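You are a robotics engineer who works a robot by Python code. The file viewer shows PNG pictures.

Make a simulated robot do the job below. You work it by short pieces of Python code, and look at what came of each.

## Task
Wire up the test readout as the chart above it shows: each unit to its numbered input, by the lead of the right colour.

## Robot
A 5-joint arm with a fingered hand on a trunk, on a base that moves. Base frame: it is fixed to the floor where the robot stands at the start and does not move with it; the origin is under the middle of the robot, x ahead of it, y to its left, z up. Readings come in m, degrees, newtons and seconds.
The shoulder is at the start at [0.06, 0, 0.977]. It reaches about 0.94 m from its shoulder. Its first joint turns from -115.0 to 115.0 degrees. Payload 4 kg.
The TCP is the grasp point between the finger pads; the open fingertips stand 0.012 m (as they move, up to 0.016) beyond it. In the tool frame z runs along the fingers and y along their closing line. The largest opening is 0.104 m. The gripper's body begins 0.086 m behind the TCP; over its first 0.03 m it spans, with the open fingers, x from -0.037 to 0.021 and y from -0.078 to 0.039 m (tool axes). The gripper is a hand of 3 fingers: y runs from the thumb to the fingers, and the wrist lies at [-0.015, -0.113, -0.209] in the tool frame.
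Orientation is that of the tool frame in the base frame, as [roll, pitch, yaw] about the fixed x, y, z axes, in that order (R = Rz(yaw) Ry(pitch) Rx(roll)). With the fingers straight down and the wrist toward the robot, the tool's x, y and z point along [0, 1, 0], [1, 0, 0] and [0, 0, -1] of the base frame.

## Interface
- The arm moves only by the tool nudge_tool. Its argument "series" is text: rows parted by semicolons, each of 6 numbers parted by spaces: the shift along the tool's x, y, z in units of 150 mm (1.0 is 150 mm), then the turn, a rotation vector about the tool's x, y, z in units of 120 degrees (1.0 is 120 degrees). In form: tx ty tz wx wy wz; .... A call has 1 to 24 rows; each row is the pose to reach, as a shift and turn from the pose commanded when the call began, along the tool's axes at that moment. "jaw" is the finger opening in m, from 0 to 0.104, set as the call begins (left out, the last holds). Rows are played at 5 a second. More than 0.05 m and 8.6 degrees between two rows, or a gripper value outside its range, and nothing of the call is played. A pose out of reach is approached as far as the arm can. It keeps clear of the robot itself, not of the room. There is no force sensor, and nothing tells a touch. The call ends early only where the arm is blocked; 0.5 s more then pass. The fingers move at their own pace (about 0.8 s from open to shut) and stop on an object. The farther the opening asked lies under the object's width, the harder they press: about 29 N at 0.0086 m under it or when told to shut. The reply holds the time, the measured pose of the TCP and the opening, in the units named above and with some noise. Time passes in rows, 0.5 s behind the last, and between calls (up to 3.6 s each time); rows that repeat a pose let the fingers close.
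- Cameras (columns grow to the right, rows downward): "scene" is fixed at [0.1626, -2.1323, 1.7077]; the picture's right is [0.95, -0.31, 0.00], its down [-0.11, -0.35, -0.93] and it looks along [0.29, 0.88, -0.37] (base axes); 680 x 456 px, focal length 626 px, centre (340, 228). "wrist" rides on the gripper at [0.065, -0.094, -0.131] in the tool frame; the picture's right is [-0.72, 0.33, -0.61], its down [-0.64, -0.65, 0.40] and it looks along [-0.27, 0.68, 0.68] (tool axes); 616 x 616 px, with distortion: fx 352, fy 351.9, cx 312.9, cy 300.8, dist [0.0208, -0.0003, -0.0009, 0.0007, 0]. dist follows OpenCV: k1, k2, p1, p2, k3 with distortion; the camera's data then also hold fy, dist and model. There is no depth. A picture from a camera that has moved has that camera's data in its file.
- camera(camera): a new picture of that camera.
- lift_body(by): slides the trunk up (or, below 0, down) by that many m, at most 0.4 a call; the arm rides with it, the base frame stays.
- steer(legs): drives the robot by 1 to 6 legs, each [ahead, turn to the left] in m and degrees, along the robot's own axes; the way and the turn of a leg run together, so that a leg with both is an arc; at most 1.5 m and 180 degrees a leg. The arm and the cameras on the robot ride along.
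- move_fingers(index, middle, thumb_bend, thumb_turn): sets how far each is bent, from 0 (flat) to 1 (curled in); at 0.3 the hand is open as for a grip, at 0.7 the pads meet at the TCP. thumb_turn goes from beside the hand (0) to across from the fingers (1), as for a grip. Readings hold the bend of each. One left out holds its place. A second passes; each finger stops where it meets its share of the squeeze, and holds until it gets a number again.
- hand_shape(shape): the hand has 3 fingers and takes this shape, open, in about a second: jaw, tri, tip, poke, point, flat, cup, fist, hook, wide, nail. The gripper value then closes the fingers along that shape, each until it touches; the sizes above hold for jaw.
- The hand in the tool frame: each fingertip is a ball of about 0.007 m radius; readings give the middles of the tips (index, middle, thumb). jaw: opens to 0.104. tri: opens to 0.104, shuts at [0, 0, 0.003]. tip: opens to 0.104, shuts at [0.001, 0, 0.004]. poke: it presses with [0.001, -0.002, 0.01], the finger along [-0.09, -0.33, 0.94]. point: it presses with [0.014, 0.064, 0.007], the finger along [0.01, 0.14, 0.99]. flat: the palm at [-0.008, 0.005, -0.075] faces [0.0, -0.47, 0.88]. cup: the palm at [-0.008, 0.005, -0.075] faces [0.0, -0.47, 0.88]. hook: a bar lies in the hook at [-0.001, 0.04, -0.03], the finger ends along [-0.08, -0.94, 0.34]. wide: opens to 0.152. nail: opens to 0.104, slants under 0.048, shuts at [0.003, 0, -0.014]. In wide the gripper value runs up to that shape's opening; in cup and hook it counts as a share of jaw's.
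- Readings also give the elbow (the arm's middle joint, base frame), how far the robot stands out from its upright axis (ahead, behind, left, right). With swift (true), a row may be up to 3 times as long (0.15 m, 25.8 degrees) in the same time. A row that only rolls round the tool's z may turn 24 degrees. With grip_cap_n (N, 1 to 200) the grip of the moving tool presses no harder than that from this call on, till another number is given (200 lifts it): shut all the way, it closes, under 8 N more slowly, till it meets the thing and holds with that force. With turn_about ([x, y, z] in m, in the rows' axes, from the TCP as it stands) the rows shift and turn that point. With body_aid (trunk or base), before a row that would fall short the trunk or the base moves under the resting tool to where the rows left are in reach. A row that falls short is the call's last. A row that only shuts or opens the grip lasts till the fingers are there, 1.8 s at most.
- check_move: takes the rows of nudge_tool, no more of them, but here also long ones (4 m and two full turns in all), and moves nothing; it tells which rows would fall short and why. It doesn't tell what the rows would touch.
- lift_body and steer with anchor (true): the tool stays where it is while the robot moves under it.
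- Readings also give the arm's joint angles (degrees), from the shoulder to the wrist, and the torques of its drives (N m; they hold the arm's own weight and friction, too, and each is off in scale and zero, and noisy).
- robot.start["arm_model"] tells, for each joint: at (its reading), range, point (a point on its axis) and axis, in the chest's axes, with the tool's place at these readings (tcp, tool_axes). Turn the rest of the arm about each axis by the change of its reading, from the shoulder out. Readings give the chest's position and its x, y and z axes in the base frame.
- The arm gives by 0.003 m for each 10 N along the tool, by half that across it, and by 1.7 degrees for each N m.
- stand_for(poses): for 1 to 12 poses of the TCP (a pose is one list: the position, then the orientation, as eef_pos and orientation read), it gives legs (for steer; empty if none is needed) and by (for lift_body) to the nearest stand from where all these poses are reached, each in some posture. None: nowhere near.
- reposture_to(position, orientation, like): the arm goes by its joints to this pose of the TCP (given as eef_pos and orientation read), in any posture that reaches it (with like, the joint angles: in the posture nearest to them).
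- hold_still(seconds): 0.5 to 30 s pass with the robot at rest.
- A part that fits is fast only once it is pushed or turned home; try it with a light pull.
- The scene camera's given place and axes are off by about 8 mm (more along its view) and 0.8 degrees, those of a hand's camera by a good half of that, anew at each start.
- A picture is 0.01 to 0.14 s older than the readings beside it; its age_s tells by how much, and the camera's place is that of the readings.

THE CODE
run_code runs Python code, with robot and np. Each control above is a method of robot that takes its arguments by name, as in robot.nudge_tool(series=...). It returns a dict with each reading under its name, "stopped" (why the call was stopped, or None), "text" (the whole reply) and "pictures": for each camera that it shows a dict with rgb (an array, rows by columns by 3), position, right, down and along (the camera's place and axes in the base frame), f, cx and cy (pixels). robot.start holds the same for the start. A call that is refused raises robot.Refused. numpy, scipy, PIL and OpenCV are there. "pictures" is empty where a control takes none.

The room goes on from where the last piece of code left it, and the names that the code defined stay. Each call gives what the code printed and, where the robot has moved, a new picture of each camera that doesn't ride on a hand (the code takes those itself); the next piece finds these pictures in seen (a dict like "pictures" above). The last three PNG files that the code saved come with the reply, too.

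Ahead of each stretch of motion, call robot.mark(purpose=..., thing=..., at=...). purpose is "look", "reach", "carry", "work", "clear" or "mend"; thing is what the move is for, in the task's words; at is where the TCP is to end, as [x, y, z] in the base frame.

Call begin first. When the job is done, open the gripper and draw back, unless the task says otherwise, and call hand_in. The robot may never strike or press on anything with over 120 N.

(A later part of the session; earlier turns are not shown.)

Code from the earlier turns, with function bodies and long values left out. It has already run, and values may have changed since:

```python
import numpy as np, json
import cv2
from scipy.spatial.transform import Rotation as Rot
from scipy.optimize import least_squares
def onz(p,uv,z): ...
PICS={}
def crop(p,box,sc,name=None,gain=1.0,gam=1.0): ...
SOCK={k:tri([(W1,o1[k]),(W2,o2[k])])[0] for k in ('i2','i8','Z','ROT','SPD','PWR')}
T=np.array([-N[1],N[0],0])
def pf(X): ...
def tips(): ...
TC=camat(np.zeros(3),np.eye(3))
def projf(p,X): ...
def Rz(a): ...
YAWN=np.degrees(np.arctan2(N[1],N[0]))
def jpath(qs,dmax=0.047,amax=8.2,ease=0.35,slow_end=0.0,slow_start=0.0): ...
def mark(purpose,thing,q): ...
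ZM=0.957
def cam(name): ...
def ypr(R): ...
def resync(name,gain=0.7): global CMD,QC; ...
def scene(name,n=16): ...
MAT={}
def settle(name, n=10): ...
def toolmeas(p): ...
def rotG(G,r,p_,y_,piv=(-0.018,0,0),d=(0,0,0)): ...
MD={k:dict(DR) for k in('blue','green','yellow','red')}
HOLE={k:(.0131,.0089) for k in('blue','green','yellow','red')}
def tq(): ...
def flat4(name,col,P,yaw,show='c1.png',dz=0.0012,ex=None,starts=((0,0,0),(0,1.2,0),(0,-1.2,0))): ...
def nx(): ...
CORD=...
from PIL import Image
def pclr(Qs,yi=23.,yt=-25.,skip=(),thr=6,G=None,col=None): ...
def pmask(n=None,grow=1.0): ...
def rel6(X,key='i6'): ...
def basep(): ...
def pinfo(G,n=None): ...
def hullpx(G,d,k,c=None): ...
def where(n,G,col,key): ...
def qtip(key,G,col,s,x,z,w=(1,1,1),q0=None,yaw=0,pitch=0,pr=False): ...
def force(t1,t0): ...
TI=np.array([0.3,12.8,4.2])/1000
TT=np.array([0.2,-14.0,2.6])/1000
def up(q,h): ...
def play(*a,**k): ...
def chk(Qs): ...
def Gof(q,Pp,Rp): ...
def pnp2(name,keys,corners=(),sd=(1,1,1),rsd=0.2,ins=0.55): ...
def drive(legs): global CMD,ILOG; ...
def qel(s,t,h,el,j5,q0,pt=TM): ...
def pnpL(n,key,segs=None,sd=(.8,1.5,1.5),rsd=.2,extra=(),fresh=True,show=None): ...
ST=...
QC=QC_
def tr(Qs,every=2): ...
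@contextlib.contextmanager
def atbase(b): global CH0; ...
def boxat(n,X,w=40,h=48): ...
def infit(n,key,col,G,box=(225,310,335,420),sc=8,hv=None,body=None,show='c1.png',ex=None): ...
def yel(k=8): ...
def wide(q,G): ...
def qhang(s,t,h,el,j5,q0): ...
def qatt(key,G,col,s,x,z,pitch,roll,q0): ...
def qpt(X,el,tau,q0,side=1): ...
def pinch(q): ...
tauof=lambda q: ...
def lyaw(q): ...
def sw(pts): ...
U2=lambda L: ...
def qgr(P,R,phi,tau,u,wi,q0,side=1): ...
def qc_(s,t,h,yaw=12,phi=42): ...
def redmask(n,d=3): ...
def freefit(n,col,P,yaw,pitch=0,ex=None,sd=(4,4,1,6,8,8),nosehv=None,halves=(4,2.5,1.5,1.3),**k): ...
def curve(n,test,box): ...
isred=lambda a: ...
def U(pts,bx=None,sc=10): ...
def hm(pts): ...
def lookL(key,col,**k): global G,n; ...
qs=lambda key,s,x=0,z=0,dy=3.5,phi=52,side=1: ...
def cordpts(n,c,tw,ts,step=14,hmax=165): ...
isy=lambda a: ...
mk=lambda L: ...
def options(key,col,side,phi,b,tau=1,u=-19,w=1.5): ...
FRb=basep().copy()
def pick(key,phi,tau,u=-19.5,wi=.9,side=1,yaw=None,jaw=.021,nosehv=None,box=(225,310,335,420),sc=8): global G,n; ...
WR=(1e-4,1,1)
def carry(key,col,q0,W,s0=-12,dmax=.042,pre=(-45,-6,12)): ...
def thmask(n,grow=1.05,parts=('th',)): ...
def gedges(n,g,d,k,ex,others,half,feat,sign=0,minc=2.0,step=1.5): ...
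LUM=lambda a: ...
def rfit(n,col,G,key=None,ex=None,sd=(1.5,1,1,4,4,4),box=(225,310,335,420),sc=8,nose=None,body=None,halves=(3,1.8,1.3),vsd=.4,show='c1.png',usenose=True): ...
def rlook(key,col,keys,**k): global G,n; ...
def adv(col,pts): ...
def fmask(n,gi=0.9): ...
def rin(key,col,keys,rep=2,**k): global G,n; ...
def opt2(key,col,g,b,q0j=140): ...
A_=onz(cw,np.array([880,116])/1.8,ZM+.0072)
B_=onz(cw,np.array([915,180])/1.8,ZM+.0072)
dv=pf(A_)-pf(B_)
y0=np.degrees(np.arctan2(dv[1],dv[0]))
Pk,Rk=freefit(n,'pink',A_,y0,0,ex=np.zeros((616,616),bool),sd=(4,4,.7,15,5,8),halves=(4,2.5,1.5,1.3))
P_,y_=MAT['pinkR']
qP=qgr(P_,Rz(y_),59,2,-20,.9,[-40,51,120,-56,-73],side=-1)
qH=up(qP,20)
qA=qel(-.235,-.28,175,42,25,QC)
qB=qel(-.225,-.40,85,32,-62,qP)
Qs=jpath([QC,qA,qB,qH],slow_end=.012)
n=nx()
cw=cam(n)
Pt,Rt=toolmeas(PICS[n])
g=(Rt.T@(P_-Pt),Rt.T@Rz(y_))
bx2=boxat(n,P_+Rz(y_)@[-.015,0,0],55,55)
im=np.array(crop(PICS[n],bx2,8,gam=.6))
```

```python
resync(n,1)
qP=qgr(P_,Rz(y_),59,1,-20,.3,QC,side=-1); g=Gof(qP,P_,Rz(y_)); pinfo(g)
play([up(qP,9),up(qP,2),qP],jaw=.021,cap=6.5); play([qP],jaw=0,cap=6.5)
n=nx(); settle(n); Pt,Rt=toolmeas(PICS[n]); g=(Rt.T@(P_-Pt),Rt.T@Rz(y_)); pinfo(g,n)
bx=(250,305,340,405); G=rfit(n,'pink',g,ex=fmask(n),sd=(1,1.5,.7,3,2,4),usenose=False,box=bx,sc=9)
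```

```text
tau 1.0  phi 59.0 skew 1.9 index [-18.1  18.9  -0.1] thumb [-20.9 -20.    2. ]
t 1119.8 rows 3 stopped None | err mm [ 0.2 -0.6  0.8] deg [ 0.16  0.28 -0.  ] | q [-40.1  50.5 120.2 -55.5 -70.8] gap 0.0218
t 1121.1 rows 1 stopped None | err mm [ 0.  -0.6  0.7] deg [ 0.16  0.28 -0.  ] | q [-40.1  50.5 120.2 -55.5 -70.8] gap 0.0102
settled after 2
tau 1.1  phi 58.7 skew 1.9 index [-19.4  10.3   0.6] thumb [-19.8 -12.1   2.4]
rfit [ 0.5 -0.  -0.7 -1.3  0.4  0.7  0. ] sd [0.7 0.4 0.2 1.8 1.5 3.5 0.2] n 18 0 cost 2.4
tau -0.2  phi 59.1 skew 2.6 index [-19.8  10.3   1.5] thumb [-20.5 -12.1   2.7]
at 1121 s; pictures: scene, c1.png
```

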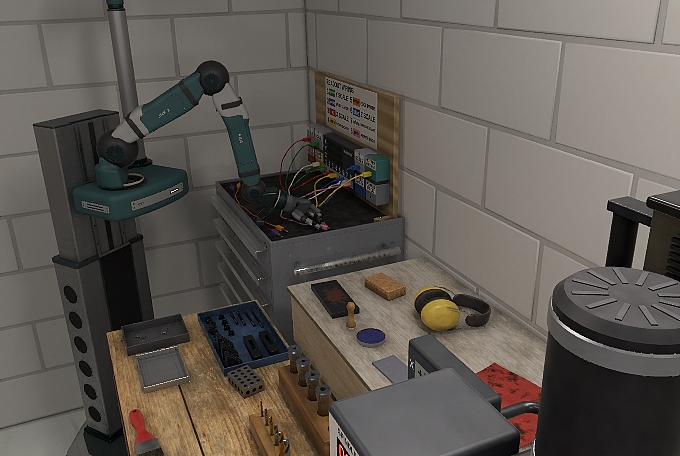

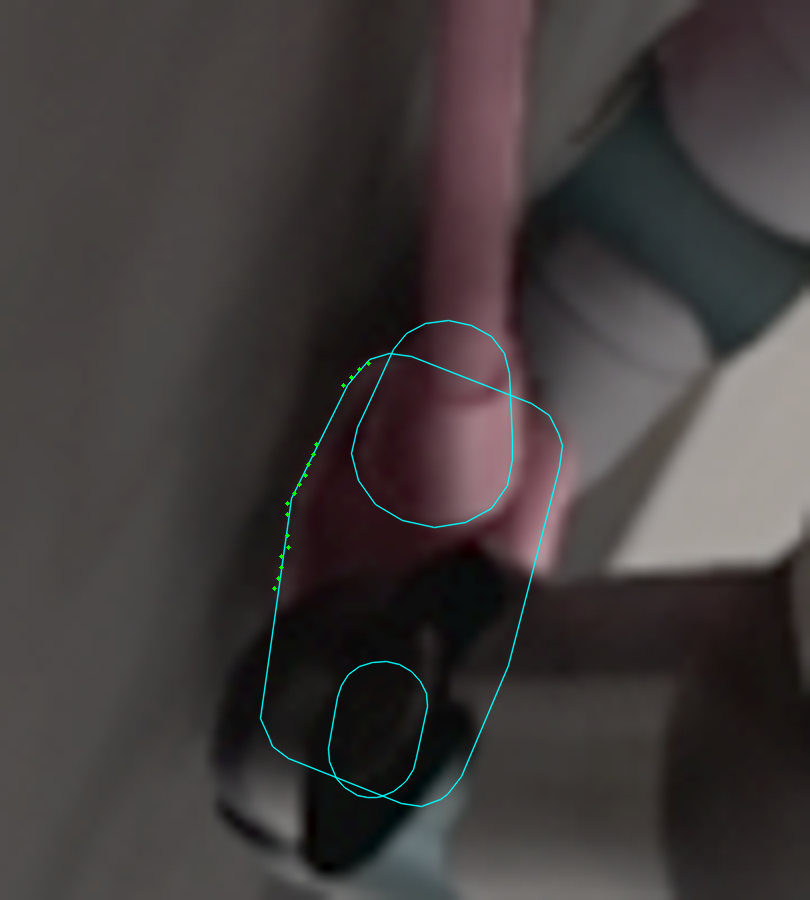

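```python
def centre(g):
    mid=(TI+TT)/2; v=(g[1].T@(mid-g[0]))[1]; return (g[0]+g[1][:,1]*v,g[1])
G=centre(g); G0=G; n0=n; pinfo(G,n)
def ring(g,d,which=1):
    a=np.arange(36)*np.pi/18; x=-d['L']-(d['Lb'] if which else 0); r=d['rb1'] if which else d['rb0']; return projf(TC,g[0]+(np.c_[np.full(36,x),r*np.cos(a),r*np.sin(a)])@g[1].T)
def mview(n,G,col,box=(275,325,325,380),sc=16,name='c1.png',gam=.45,key=None,draw=True):
    im=np.array(crop(PICS[n],box,sc,gam=gam)); px=lambda U_:np.round((U_-box[:2]+.5)*sc).astype(np.int32); d=MD[col]
    if draw:
        for H_ in (hullpx(G,d,0),hullpx(G,d,1),ring(G,d,1),ring(G,d,0)): cv2.polylines(im,[px(H_)],True,(0,255,255),1,cv2.LINE_AA)
    if key:
        a=np.arange(24)*np.pi/12; cv2.polylines(im,[px(projf(cam(n),SOCK[key]+HOLE[col][0]/2*(np.cos(a)[:,None]*T+np.sin(a)[:,None]*np.array([0,0,1.]))))],True,(255,128,0),1,cv2.LINE_AA)
    if name: Image.fromarray(im).save(name)
    return im
mview(n,G,'pink')
MAT.pop('pinkR',None); CORD.pop('pink',None)
Qs=carry('PWR','pink',[-45,53,87,-5,-148],[(-.19,-.425,55),(-.175,-.44,88)],s0=-11,pre=(-50,16,2)); tr(Qs,2)
```

```text
tau 1.1  phi 58.7 skew 1.9 index [-19.4  10.1   0.6] thumb [-19.8 -12.3   2.4]
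[ -44.9   50.5   92.    -7.7 -146.2] [-62.5   0.   -0. ]
16 [(-14.8, 'th3', '~yellow', 14), (-10.7, 'palmI', '~yellow', 14), (-3.6, 'mid3', '~yellow', 12), (-2.0, 'palmM', '~yellow', 13), (1.3, 'th2', '~yellow', 14)]
every row is in reach
fingerti
[-40.  50. 121. -56. -71.] [-0.184 -0.424  0.016] cam [-0.344 -0.359  0.03 ]
[-40.  47. 122. -53. -75.] [-0.187 -0.423  0.034] cam [-0.349 -0.361  0.049]
[-41.  42. 124. -46. -89.] [-0.191 -0.422  0.054] cam [-0.358 -0.377  0.077]
[ -40.   38.  123.  -38. -104.] [-0.186 -0.43   0.076] cam [-0.353 -0.402  0.111]
[ -40.   37.  121.  -30. -119.] [-0.176 -0.437  0.089] cam [-0.341 -0.424  0.14 ]
[ -41.   39.  115.  -23. -133.] [-0.149 -0.434  0.085] cam [-0.309 -0.439  0.152]
[ -42.   44.  105.  -16. -147.] [-0.101 -0.423  0.076] cam [-0.253 -0.445  0.159]
[ -45.   50.   93.   -8. -147.] [-0.047 -0.403  0.071] cam [-0.196 -0.432  0.157]
[ -45.   50.   92.   -8. -146.] [-0.042 -0.401  0.071] cam [-0.191 -0.43   0.156]
at 1121 s; pictures: scene, c1.png
```

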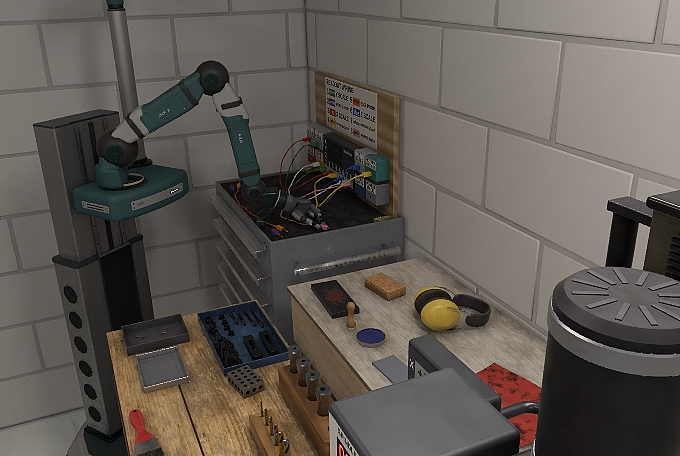

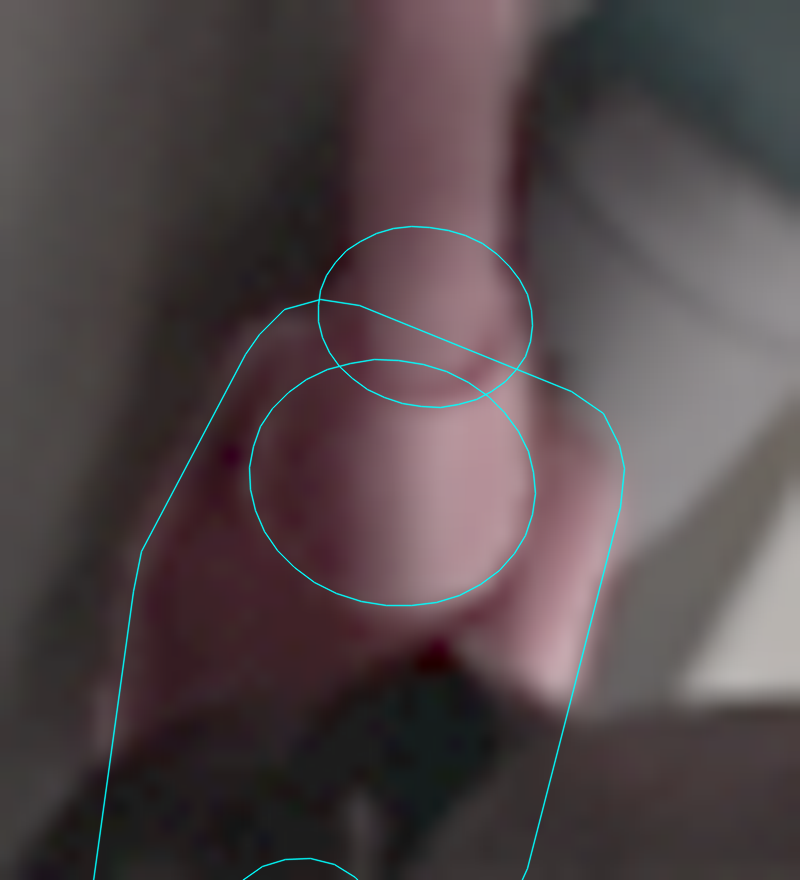

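```python
Qs=carry('PWR','pink',[-45,53,87,-5,-148],[(-.19,-.425,55),(-.172,-.447,84)],s0=-10,pre=(-36,24,0))
mark('carry','pink lead, right plug to the power pack',Qs[-1]); play(Qs); T0=tq()
n=nx(); settle(n); print(ST['finger_gap'],tips().round(4)); crop(PICS[n],(0,0,616,616),1.8,'c2.png',gam=.6); mview(n,G,'pink')
c=scene('s_now',16); crop(dict(rgb=c['rgb']),(335,165,395,210),18,'c3.png',gam=.7)
```

```text
[ -44.9   50.6   91.7   -7.6 -146.1] [-62.4   0.   -0. ]
15 [(-15.5, 'th3', '~yellow', 13), (-11.9, 'palmI', '~yellow', 13), (-7.9, 'palmM', '~yellow', 12), (1.2, 'mid3', '~yellow', 11)]
every row is in reach
fingerti
t 1124.6 rows 15 stopped None | err mm [0.6 0.3 0.1] deg [-0.16 -0.08  0.23] | q [ -45.    50.4   91.8   -7.6 -146.3] gap 0.0102
settled after 6
0.0102 [[ 0.0009  0.0095  0.0036]
 [-0.0086 -0.0021 -0.0594]
 [-0.0004 -0.0129  0.0032]]
at 1125 s; pictures: scene, c2.png, c1.png, c3.png
```

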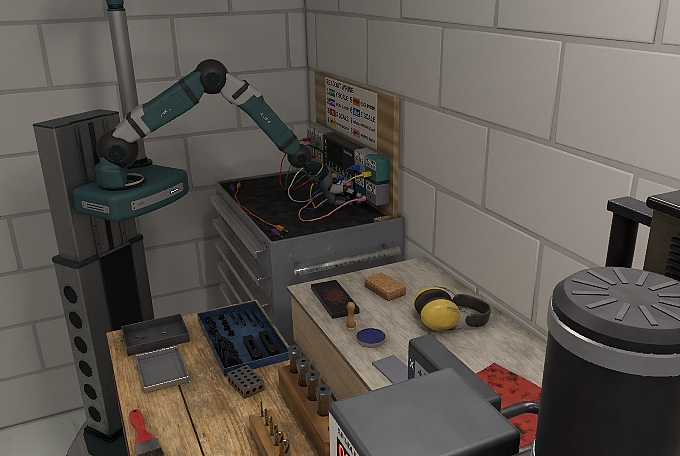

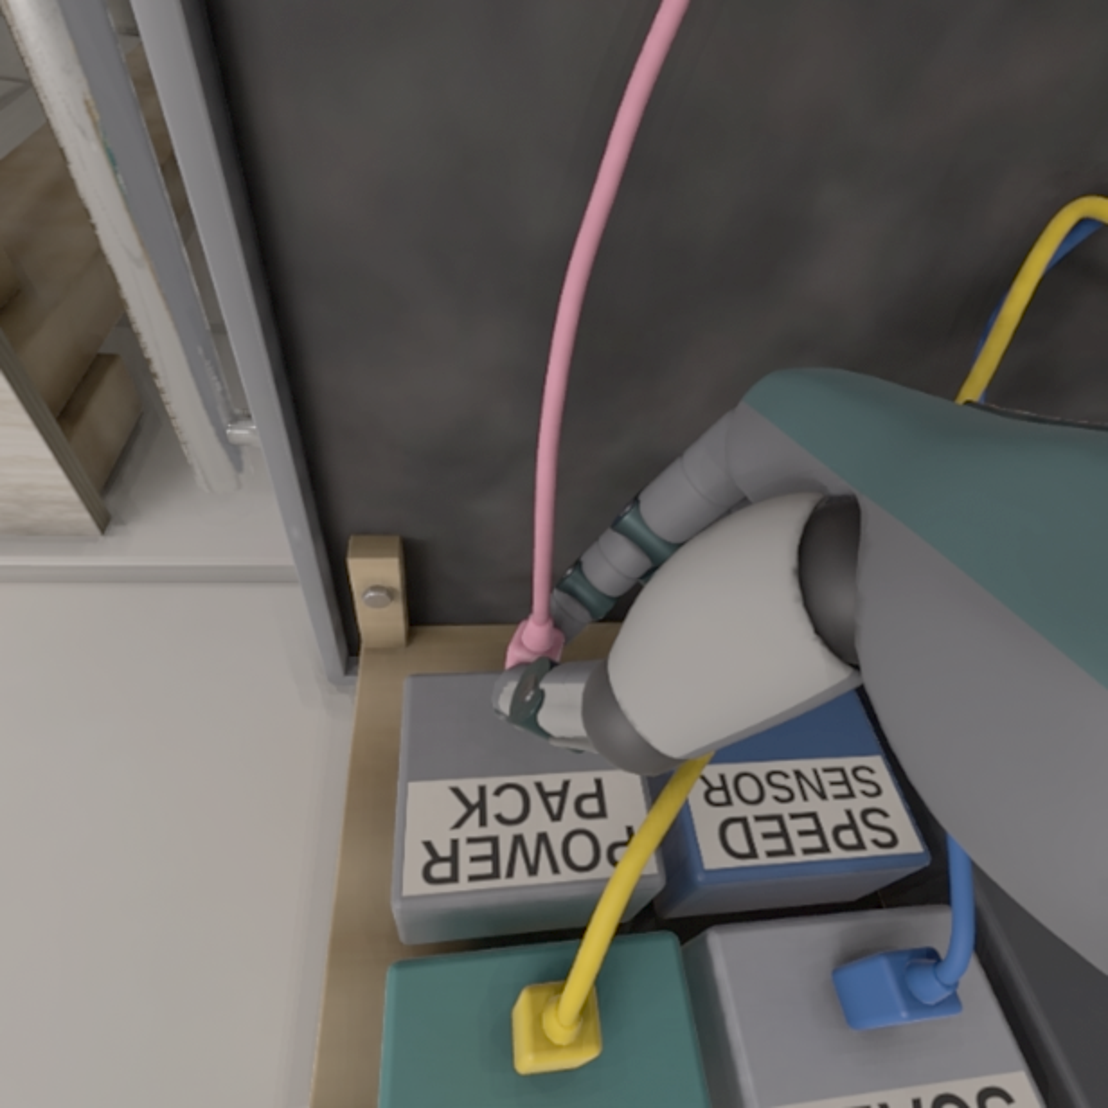

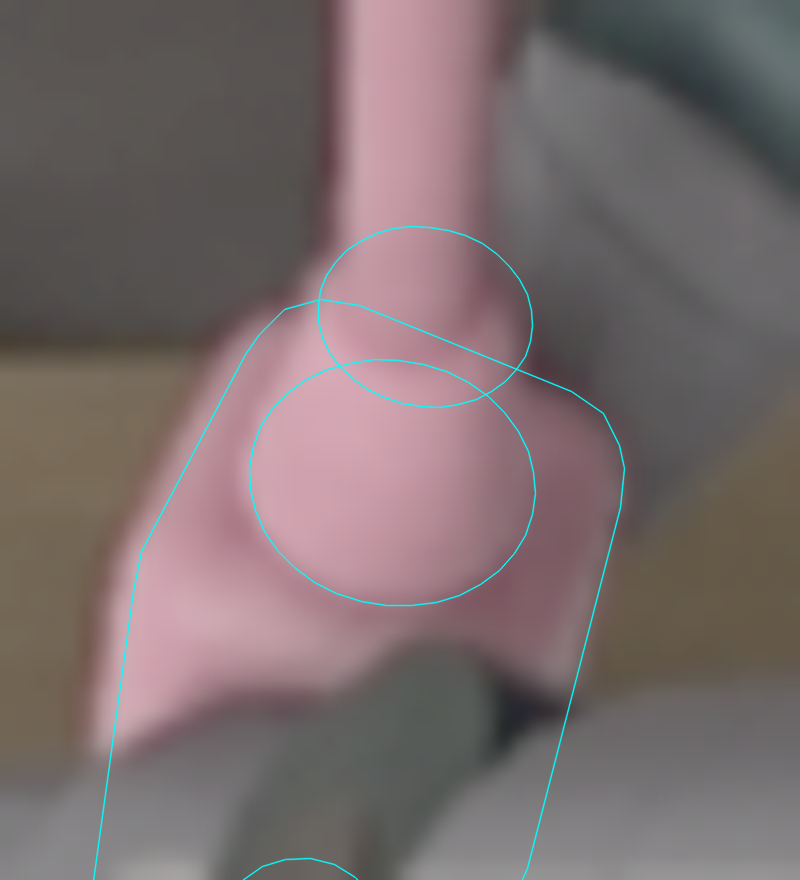

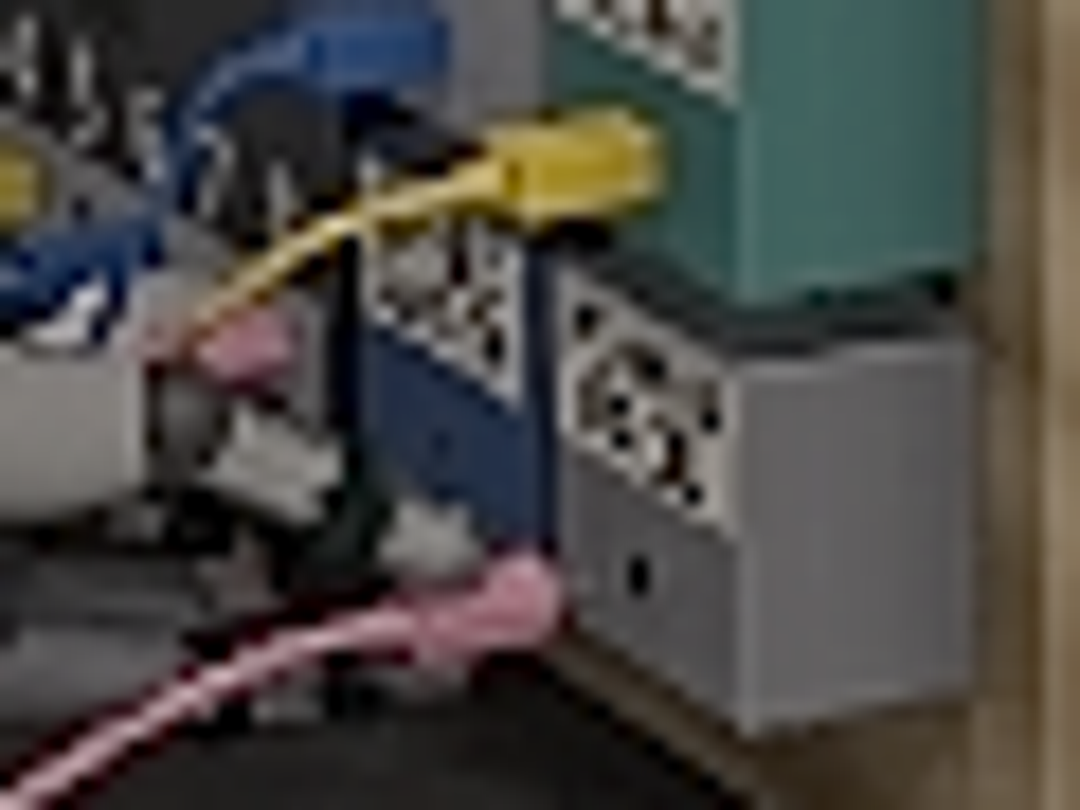

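```python
pnpL(n,'PWR',sd=(1,1.5,1.5))
def enh(n,box=(285,330,318,368),sc=20):
    a=PICS[n]['rgb'].astype(np.float32)[box[1]:box[3],box[0]:box[2]].mean(2); a=np.log(a+5); a=cv2.resize(a,None,fx=sc,fy=sc,interpolation=cv2.INTER_CUBIC); a=a-.8*cv2.GaussianBlur(a,(0,0),2.2*sc); a=(a-np.percentile(a,1))/(np.percentile(a,99)-np.percentile(a,1)); return (np.clip(a,0,1)*255).astype(np.uint8)
Image.fromarray(np.hstack([enh(n0),enh(n)])).save('c2.png')
G1=rfit(n,'pink',G0,ex=thmask(n,1.0),sd=(.7,.7,.7,3,3,3),usenose=False,box=(275,325,325,380),sc=16,vsd=.3); e=where(n,G1,'pink','PWR'); e=where(n,G0,'pink','PWR')
```

```text
pnpL [-2.02 -0.75  0.62 -0.05  0.06 -0.03] n 139 rms px 0.15
rfit [ 0.2 -0.1 -0.5  0.2  1.4  0.6  0.2] sd [0.5 0.3 0.1 1.2 1.3 2.6 0.1] n 37 0 cost 4.9
tau 1.2  phi 60.1 skew 2.5 index [-19.6  10.2   1.1] thumb [-20.3 -12.2   2.9]
tip (s,right,up) [-11.     1.18  -0.68] ypr [ -0.8   1.2 -62.4]
tip (s,right,up) [-11.24   0.18   0.05] ypr [  0.2   0.  -62.6]
at 1125 s; pictures: c2.png, c1.png
```

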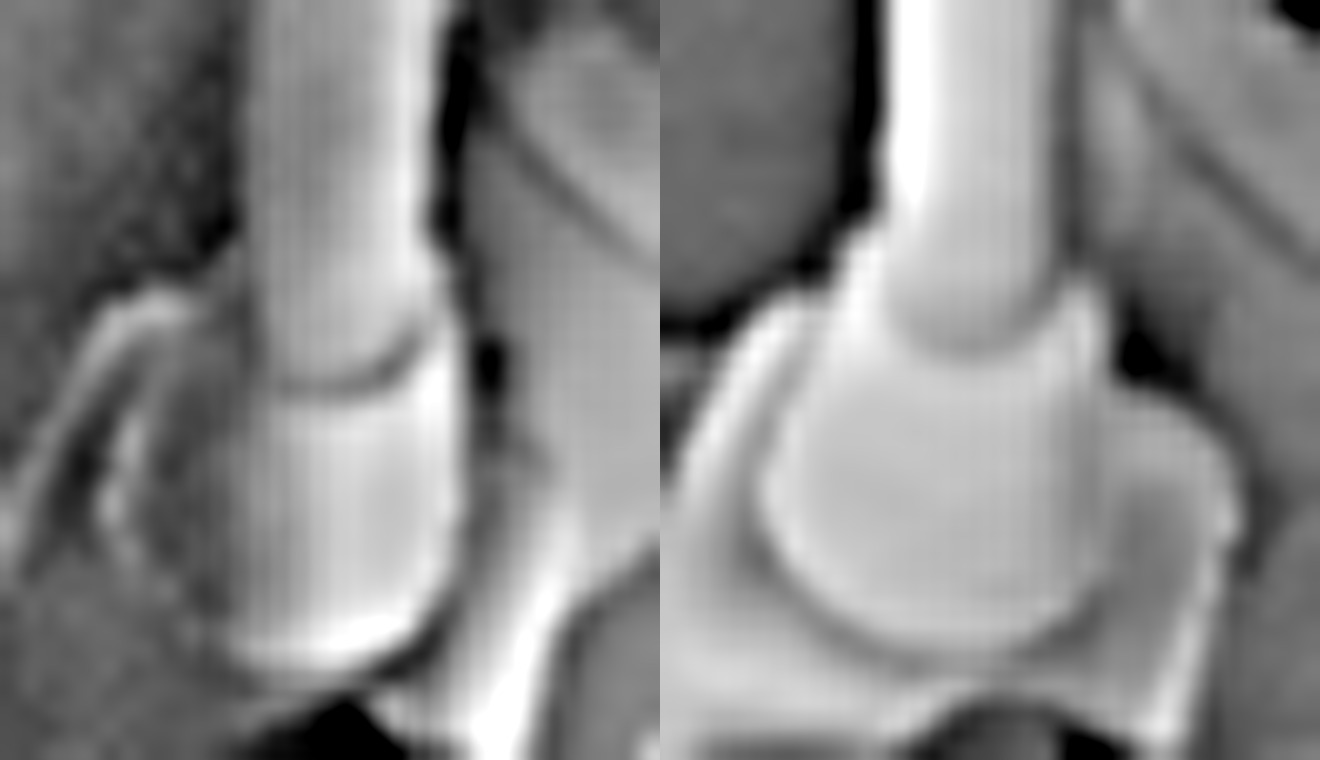

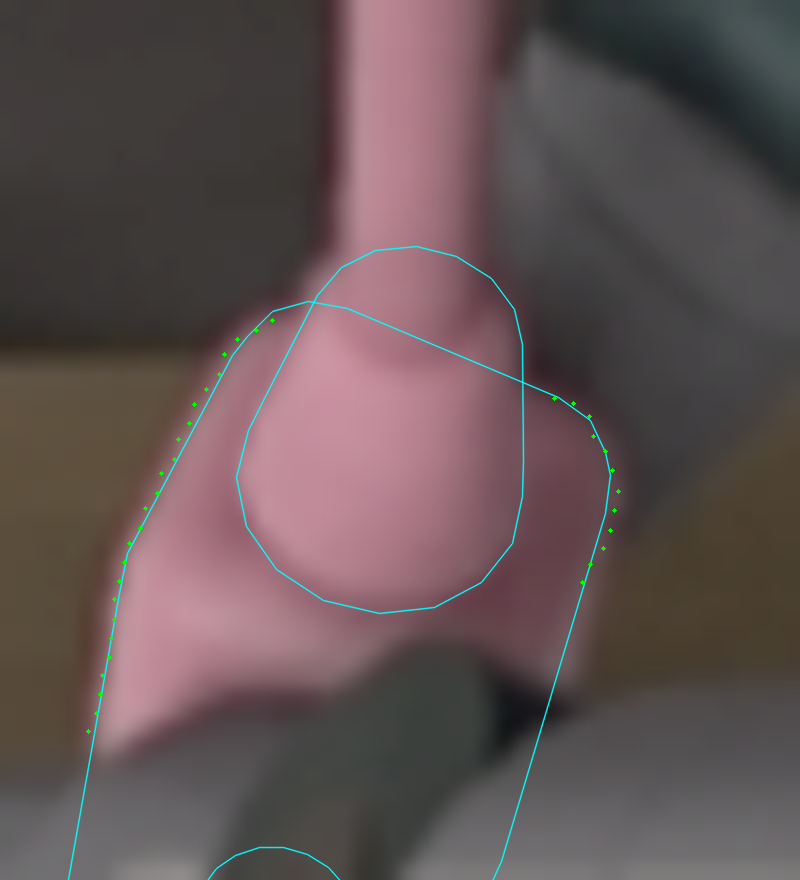

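```python
def bootfit(G0,col,de,db,sp=.35,show=True):
    "pivot of the plug in the pinch from the image shifts of the boot's end and base"
    d=MD[col]; pts=np.array([[-d['L']-d['Lb'],0,0],[-d['L'],0,0]]); pr=lambda g:projf(TC,g[0]+pts@g[1].T); u0=pr(G0); piv=G0[1].T@((TI+TT)/2-G0[0])
    po=lambda x:rotG(G0,x[3],x[4],x[5],piv=tuple(piv),d=x[:3])
    f=lambda x:np.r_[((pr(po(x))-u0-np.array([de,db]))/.3).ravel(),x[:3]/[sp,.2,sp],x[3:]/[1,6,4]]
    x=least_squares(f,np.zeros(6),jac='3-point').x; print('bootfit',x.round(2)); return po(x)
G=bootfit(G0,'pink',(-1.6,-1.65),(-.4,-.75)); pinfo(G,n); e=where(n,G,'pink','PWR'); mview(n,G,'pink')
def sview(c,key,G,col,n,name='c3.png',w=16,sc=30):
    Pt,Rt=toolmeas(PICS[n]); u=projf(c,SOCK[key])[0]; box=(int(u[0])-w-6,int(u[1])-10,int(u[0])+8,int(u[1])+12); im=np.array(crop(dict(rgb=c['rgb']),box,sc,gam=.7)); d=MD[col]
    px=lambda X:tuple(int(a) for a in (projf(c,X)[0]-box[:2]+.5)*sc)
    cv2.circle(im,px(SOCK[key]),4,(255,128,0),-1)
    for u_ in (d['Ln'],0,-d['L'],-d['L']-d['Lb']): cv2.circle(im,px(Pt+Rt@(G[0]+G[1]@[u_,0,0])),4,(0,255,255),-1)
    Image.fromarray(im).save(name)
sview(c,'PWR',G,'pink',n)
```

```text
bootfit [-0.07  0.05  0.15  0.03 -3.78 -1.75]
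tau 1.1  phi 55.0 skew 0.1 index [-19.7  10.    0.5] thumb [-19.3 -12.3   2.2]
tip (s,right,up) [-11.29  -1.25   1.73] ypr [  2.8  -3.3 -62.7]
at 1125 s; pictures: c1.png, c3.png
```

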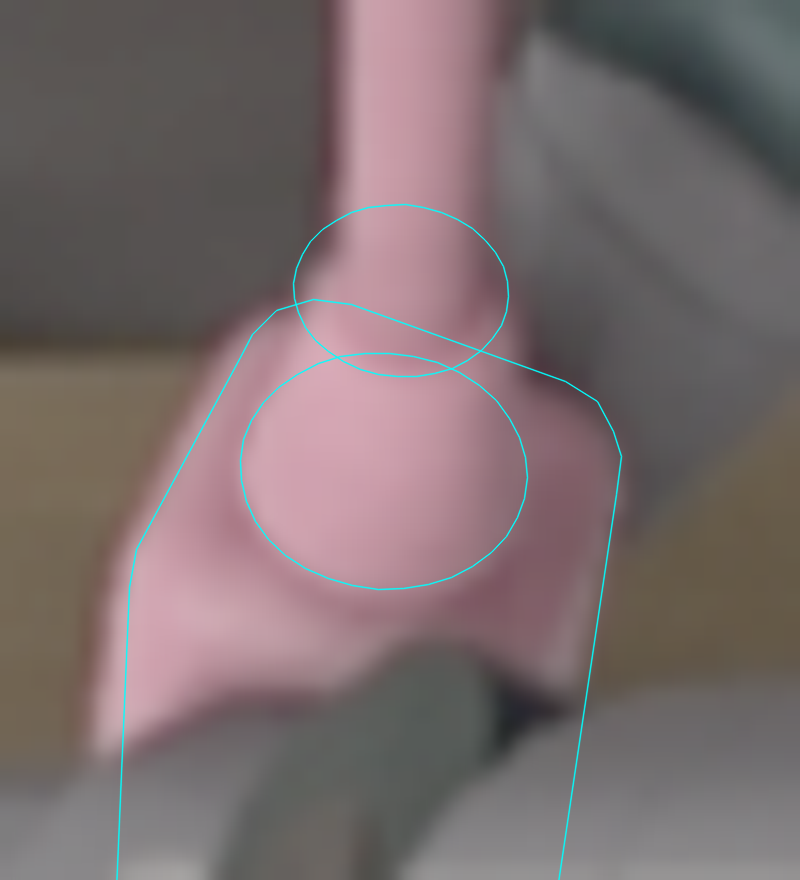

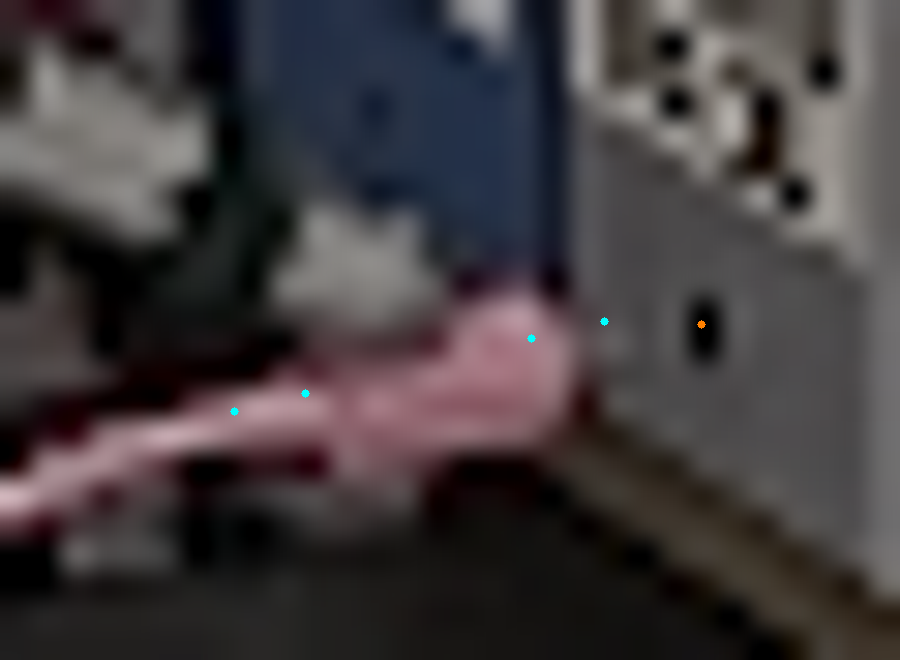

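```python
def gmean(a,b,f=.5): return (a[0]+f*(b[0]-a[0]),Rot.from_rotvec(f*Rot.from_matrix(b[1]@a[1].T).as_rotvec()).as_matrix()@a[1])
G=gmean(G0,G1); e=where(n,G,'pink','PWR'); resync(n,1); n1=n
qa=qtip('PWR',G,'pink',-6,0,0,w=WR); qb=qtip('PWR',G,'pink',-2,0,0,w=WR,q0=qa,pr=True)
mark('work','pink lead: plug into the power pack',qb); play([qa,qb]); T0=tq()
n=nx(); settle(n); pnpL(n,'PWR',sd=(1,1.5,1.5)); e=where(n,G,'pink','PWR'); n1=n
c=scene('s_now',16); sview(c,'PWR',G,'pink',n); mview(n,G,'pink')
```

```text
tip (s,right,up) [-11.12   0.68  -0.32] ypr [ -0.3   0.6 -62.5]
[ -45.    51.5   90.2   -7.7 -146.7] [-62.9   0.   -0. ]
t 1125.5 rows 2 stopped None | err mm [ 1.6  1.4 -0.1] deg [ 0.32  0.1  -0.04] | q [ -45.2   51.4   90.    -7.3 -146.3] gap 0.0102
settled after 2
pnpL [-1.82 -1.24  0.14 -0.05  0.08 -0.02] n 127 rms px 0.14
tip (s,right,up) [-2.1  -0.41 -0.1 ] ypr [ -0.1   0.1 -62.5]
at 1126 s; pictures: scene, c3.png, c1.png
```

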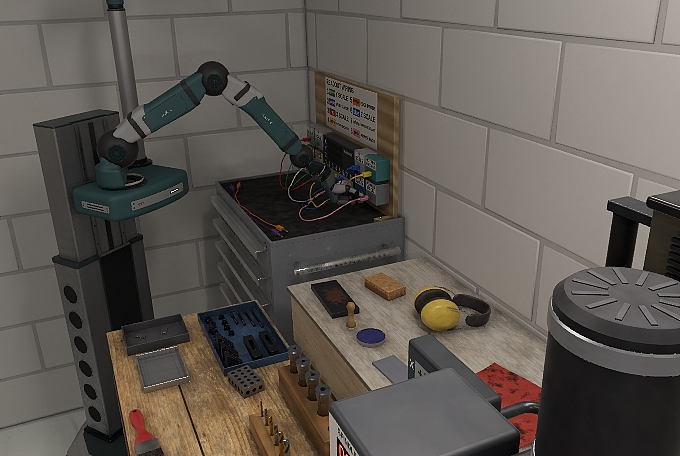

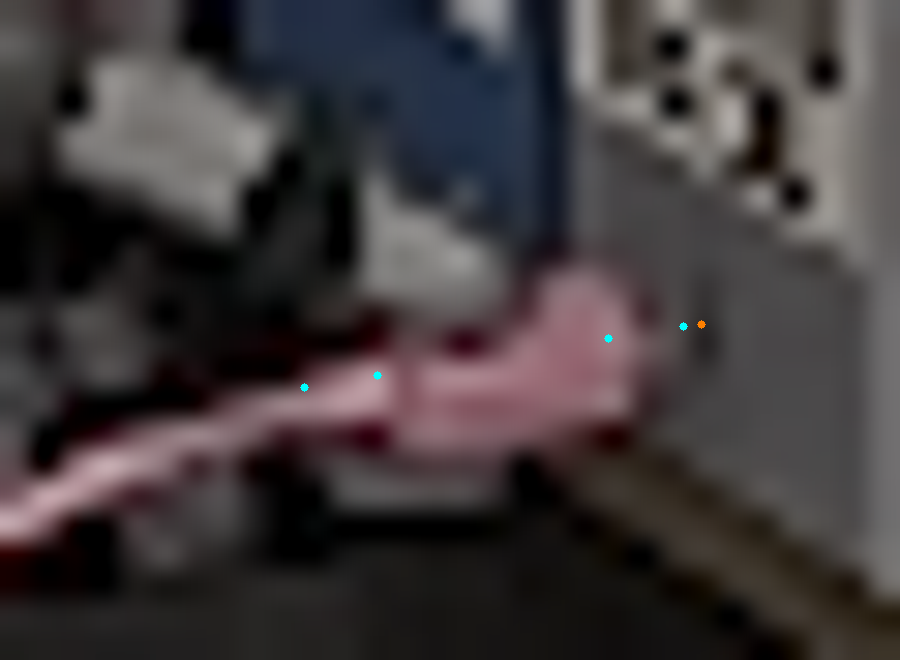

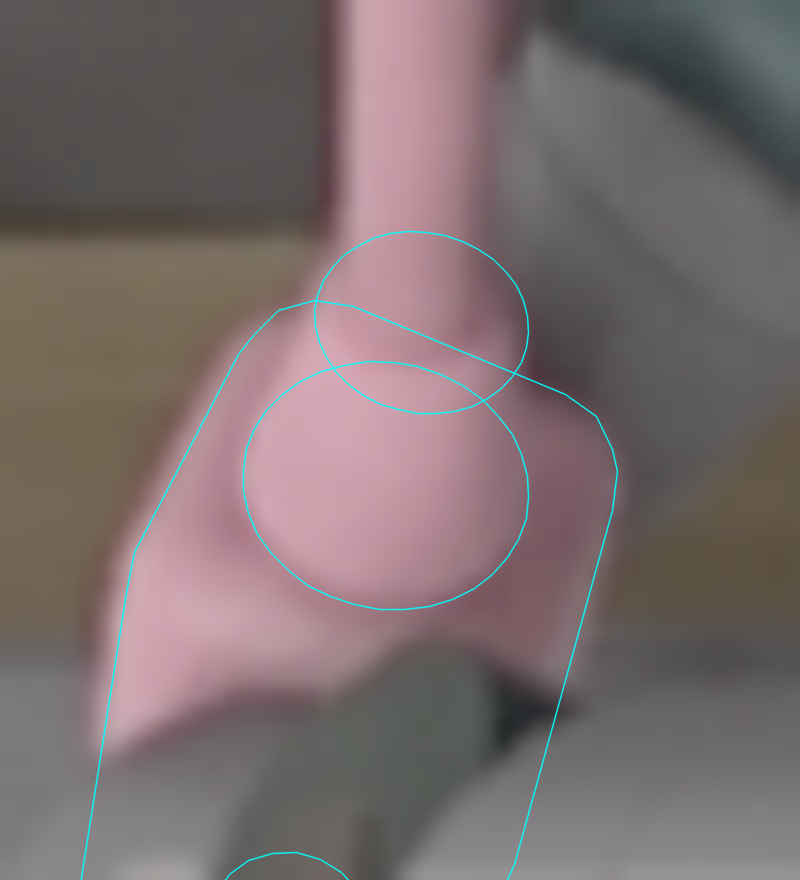

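```python
def mlook(key,col,keys='L',scn=True):
    global n,c
    n=nx(); settle(n); print('force',force(tq(),T0),'gap',ST['finger_gap'],'tips',(tips()[[0,2]]*1000).round(1).tolist())
    if keys=='L': pnpL(n,key,sd=(1,1.5,1.5))
    else: pnp2(n,keys,sd=(1,1,1),rsd=.25)
    e=where(n,G,col,key); mview(n,G,col)
    if scn: c=scene('s_now',12); sview(c,key,G,col,n)
    return e
play(adv('pink',[(1.5,.3,0),(3,.3,0),(4.5,.3,0),(6,.3,0)])); e=mlook('PWR','pink')
```

```text
t 1126.5 rows 4 stopped None | err mm [-0.1  1.4  1.5] deg [ 0.24  0.2  -0.12] | q [ -45.2   51.9   88.7   -6.4 -146.3] gap 0.0105
force [-3.   0.  -0.6] gap 0.0105 tips [[0.9, 9.5, 3.6], [1.1, -13.0, 2.6]]
pnpL [-1.47 -0.59 -0.08 -0.02  0.08 -0.03] n 120 rms px 0.17
tip (s,right,up) [ 2.05 -0.26  0.59] ypr [ -0.1   0.2 -62.5]
at 1127 s; pictures: scene, c1.png, c3.png
```

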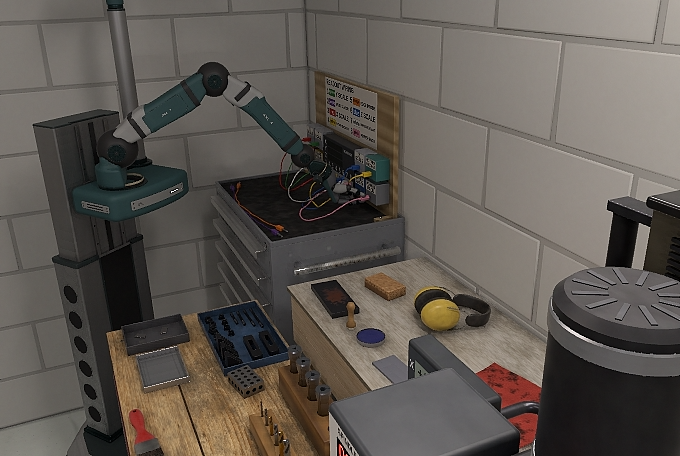

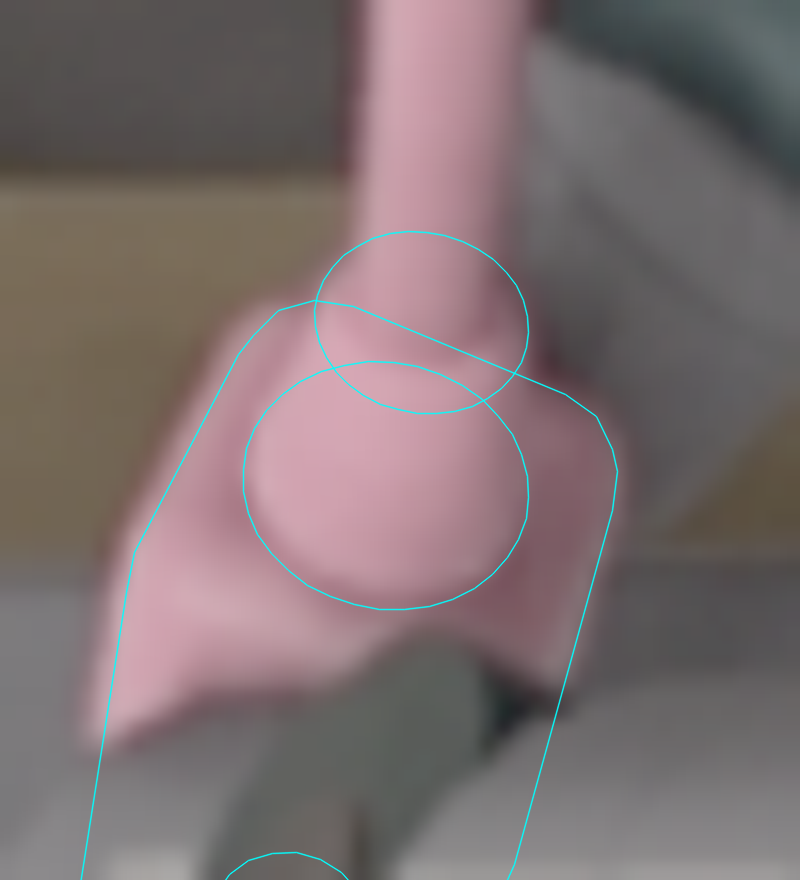

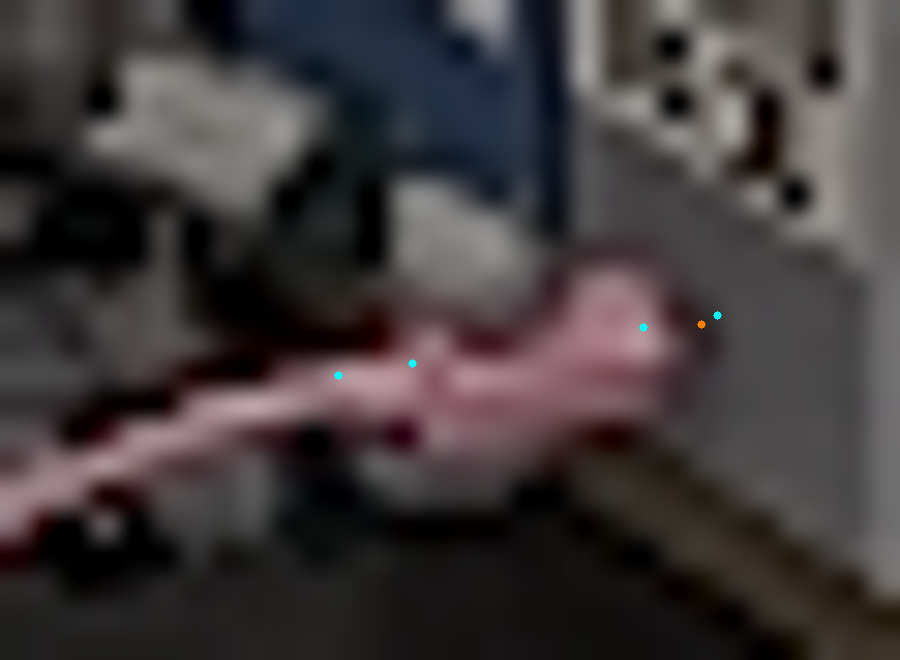

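```python
def min_(key,col,keys='L',scn=True):
    "state of a plug held from behind: rear face from the picture, depth from the pinch"
    global n,c,G
    n=nx(); settle(n); tp_=tips(); print('force',force(tq(),T0),'gap',ST['finger_gap'],'tips',(tp_[[0,2]]*1000).round(1).tolist())
    if keys=='L': pnpL(n,key,sd=(1,1.5,1.5))
    else: pnp2(n,keys,sd=(1,1,1),rsd=.25)
    Pt,Rt=toolmeas(PICS[n]); print('pinch at',rel6(Pt+Rt@(tp_[0]+tp_[2])/2,key).round(1))
    G=infit(n,key,col,G,ex=fmask(n,.5),box=(270,315,330,380),sc=13)
    if scn: c=scene('s_now',12); sview(c,key,G,col,n)
Pt,Rt=toolmeas(PICS[n]); tp_=tips(); print('pinch at',rel6(Pt+Rt@(tp_[0]+tp_[2])/2,'PWR').round(1))
play(hm([(2,.2,.2),(4,.4,.5),(6,.6,.8),(7.5,.7,1)]),cap=10); min_('PWR','pink')
```

```text
pinch at [-27.5  -0.9   2.2]
t 1127.5 rows 4 stopped None | err mm [-4.7  0.6 -0.7] deg [ 0.31  0.38 -0.14] | q [ -45.2   52.6   87.3   -5.5 -146.2] gap 0.0094
settled after 3
force [-8.3 -0.6 -2.3] gap 0.0094 tips [[0.9, 9.5, 3.6], [0.9, -13.2, 1.5]]
pnpL [-1.52 -1.04  0.22 -0.07  0.12  0.03] n 118 rms px 0.19
pinch at [-24.2  -0.8   2.1]
depth,yaw,pitch,roll [  1.8   1.2   2.1 -59.9] sd [1.3 0.6 1.6 1.3] off [-0.09 -0.01] n 32 cost 5.7 TCP [-25.8  -3.6   1.3]
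tau 3.7  phi 59.0 skew 4.3 index [-15.1  10.9   0.6] thumb [-18.6 -11.5   3.1]
at 1128 s; pictures: scene, c1.png, c3.png
```

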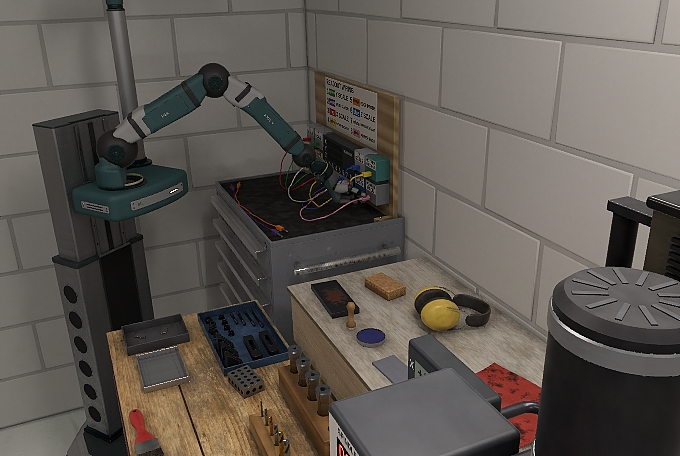

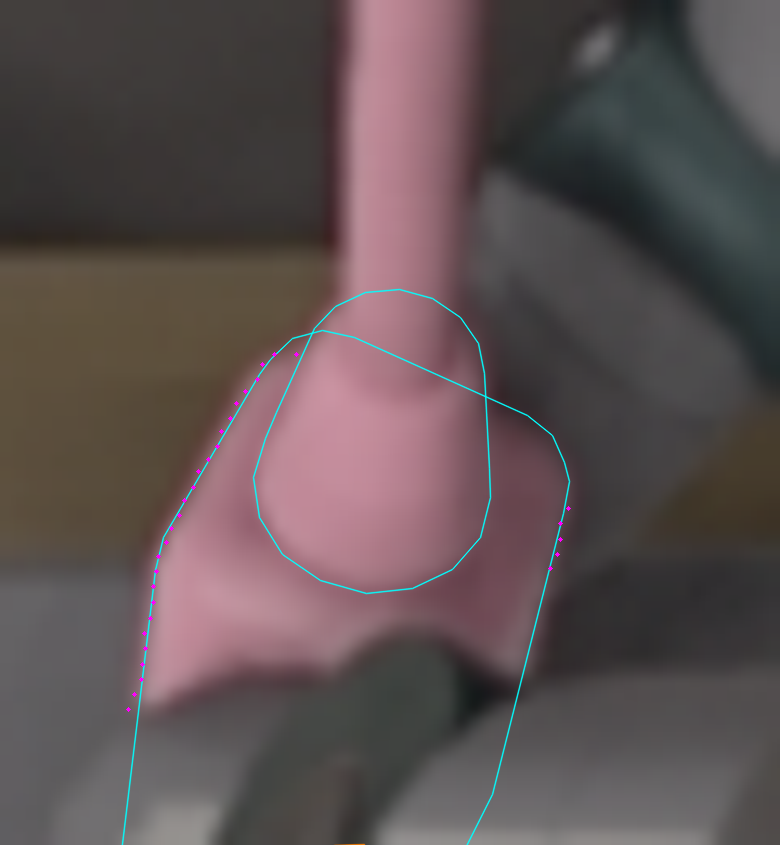

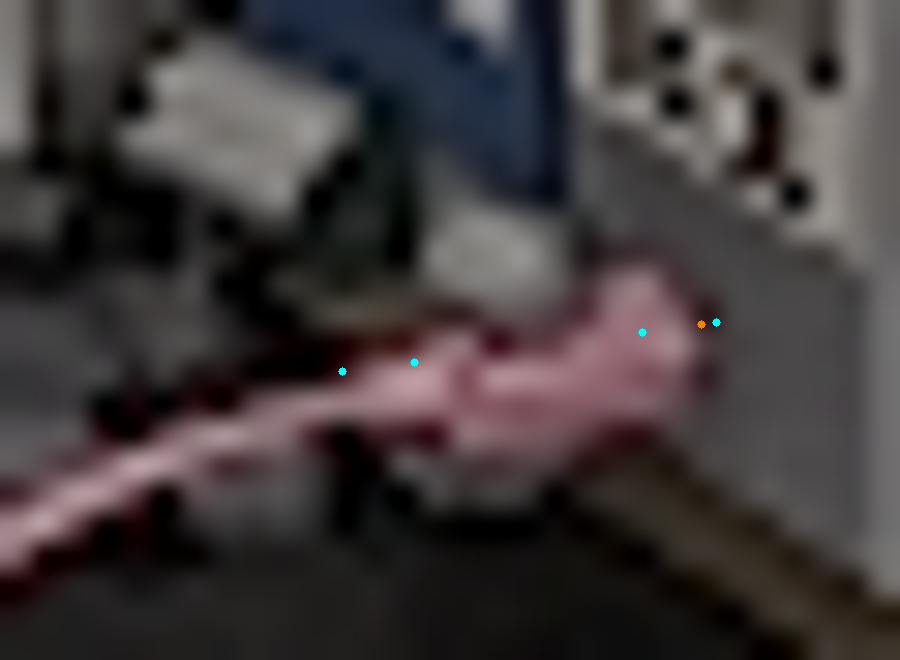

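```python
play(hm([(2,0,.2),(4,.1,.4),(6,.2,.6),(8,.2,.8)]),cap=11); min_('PWR','pink')
```

```text
t 1128.6 rows 4 stopped None | err mm [-5.2  1.6 -2. ] deg [ 0.33  0.53 -0.1 ] | q [ -45.3   53.4   85.4   -4.2 -146.1] gap 0.0091
force [-12.3  -1.   -2.5] gap 0.0091 tips [[0.9, 9.5, 3.6], [2.0, -12.1, 2.0]]
pnpL [-1.9  -0.79  0.42  0.    0.06 -0.08] n 100 rms px 0.12
pinch at [-17.3  -0.7   1.8]
depth,yaw,pitch,roll [  6.2   1.3   3.9 -59.6] sd [1.4 0.6 1.9 1.2] off [0.01 0.01] n 28 cost 3.4 TCP [-18.9  -3.7   1.8]
tau 3.8  phi 59.6 skew 5.9 index [-12.4  10.6   0.6] thumb [-16.5 -10.6   1.9]
at 1129 s; pictures: scene, c1.png, c3.png
```

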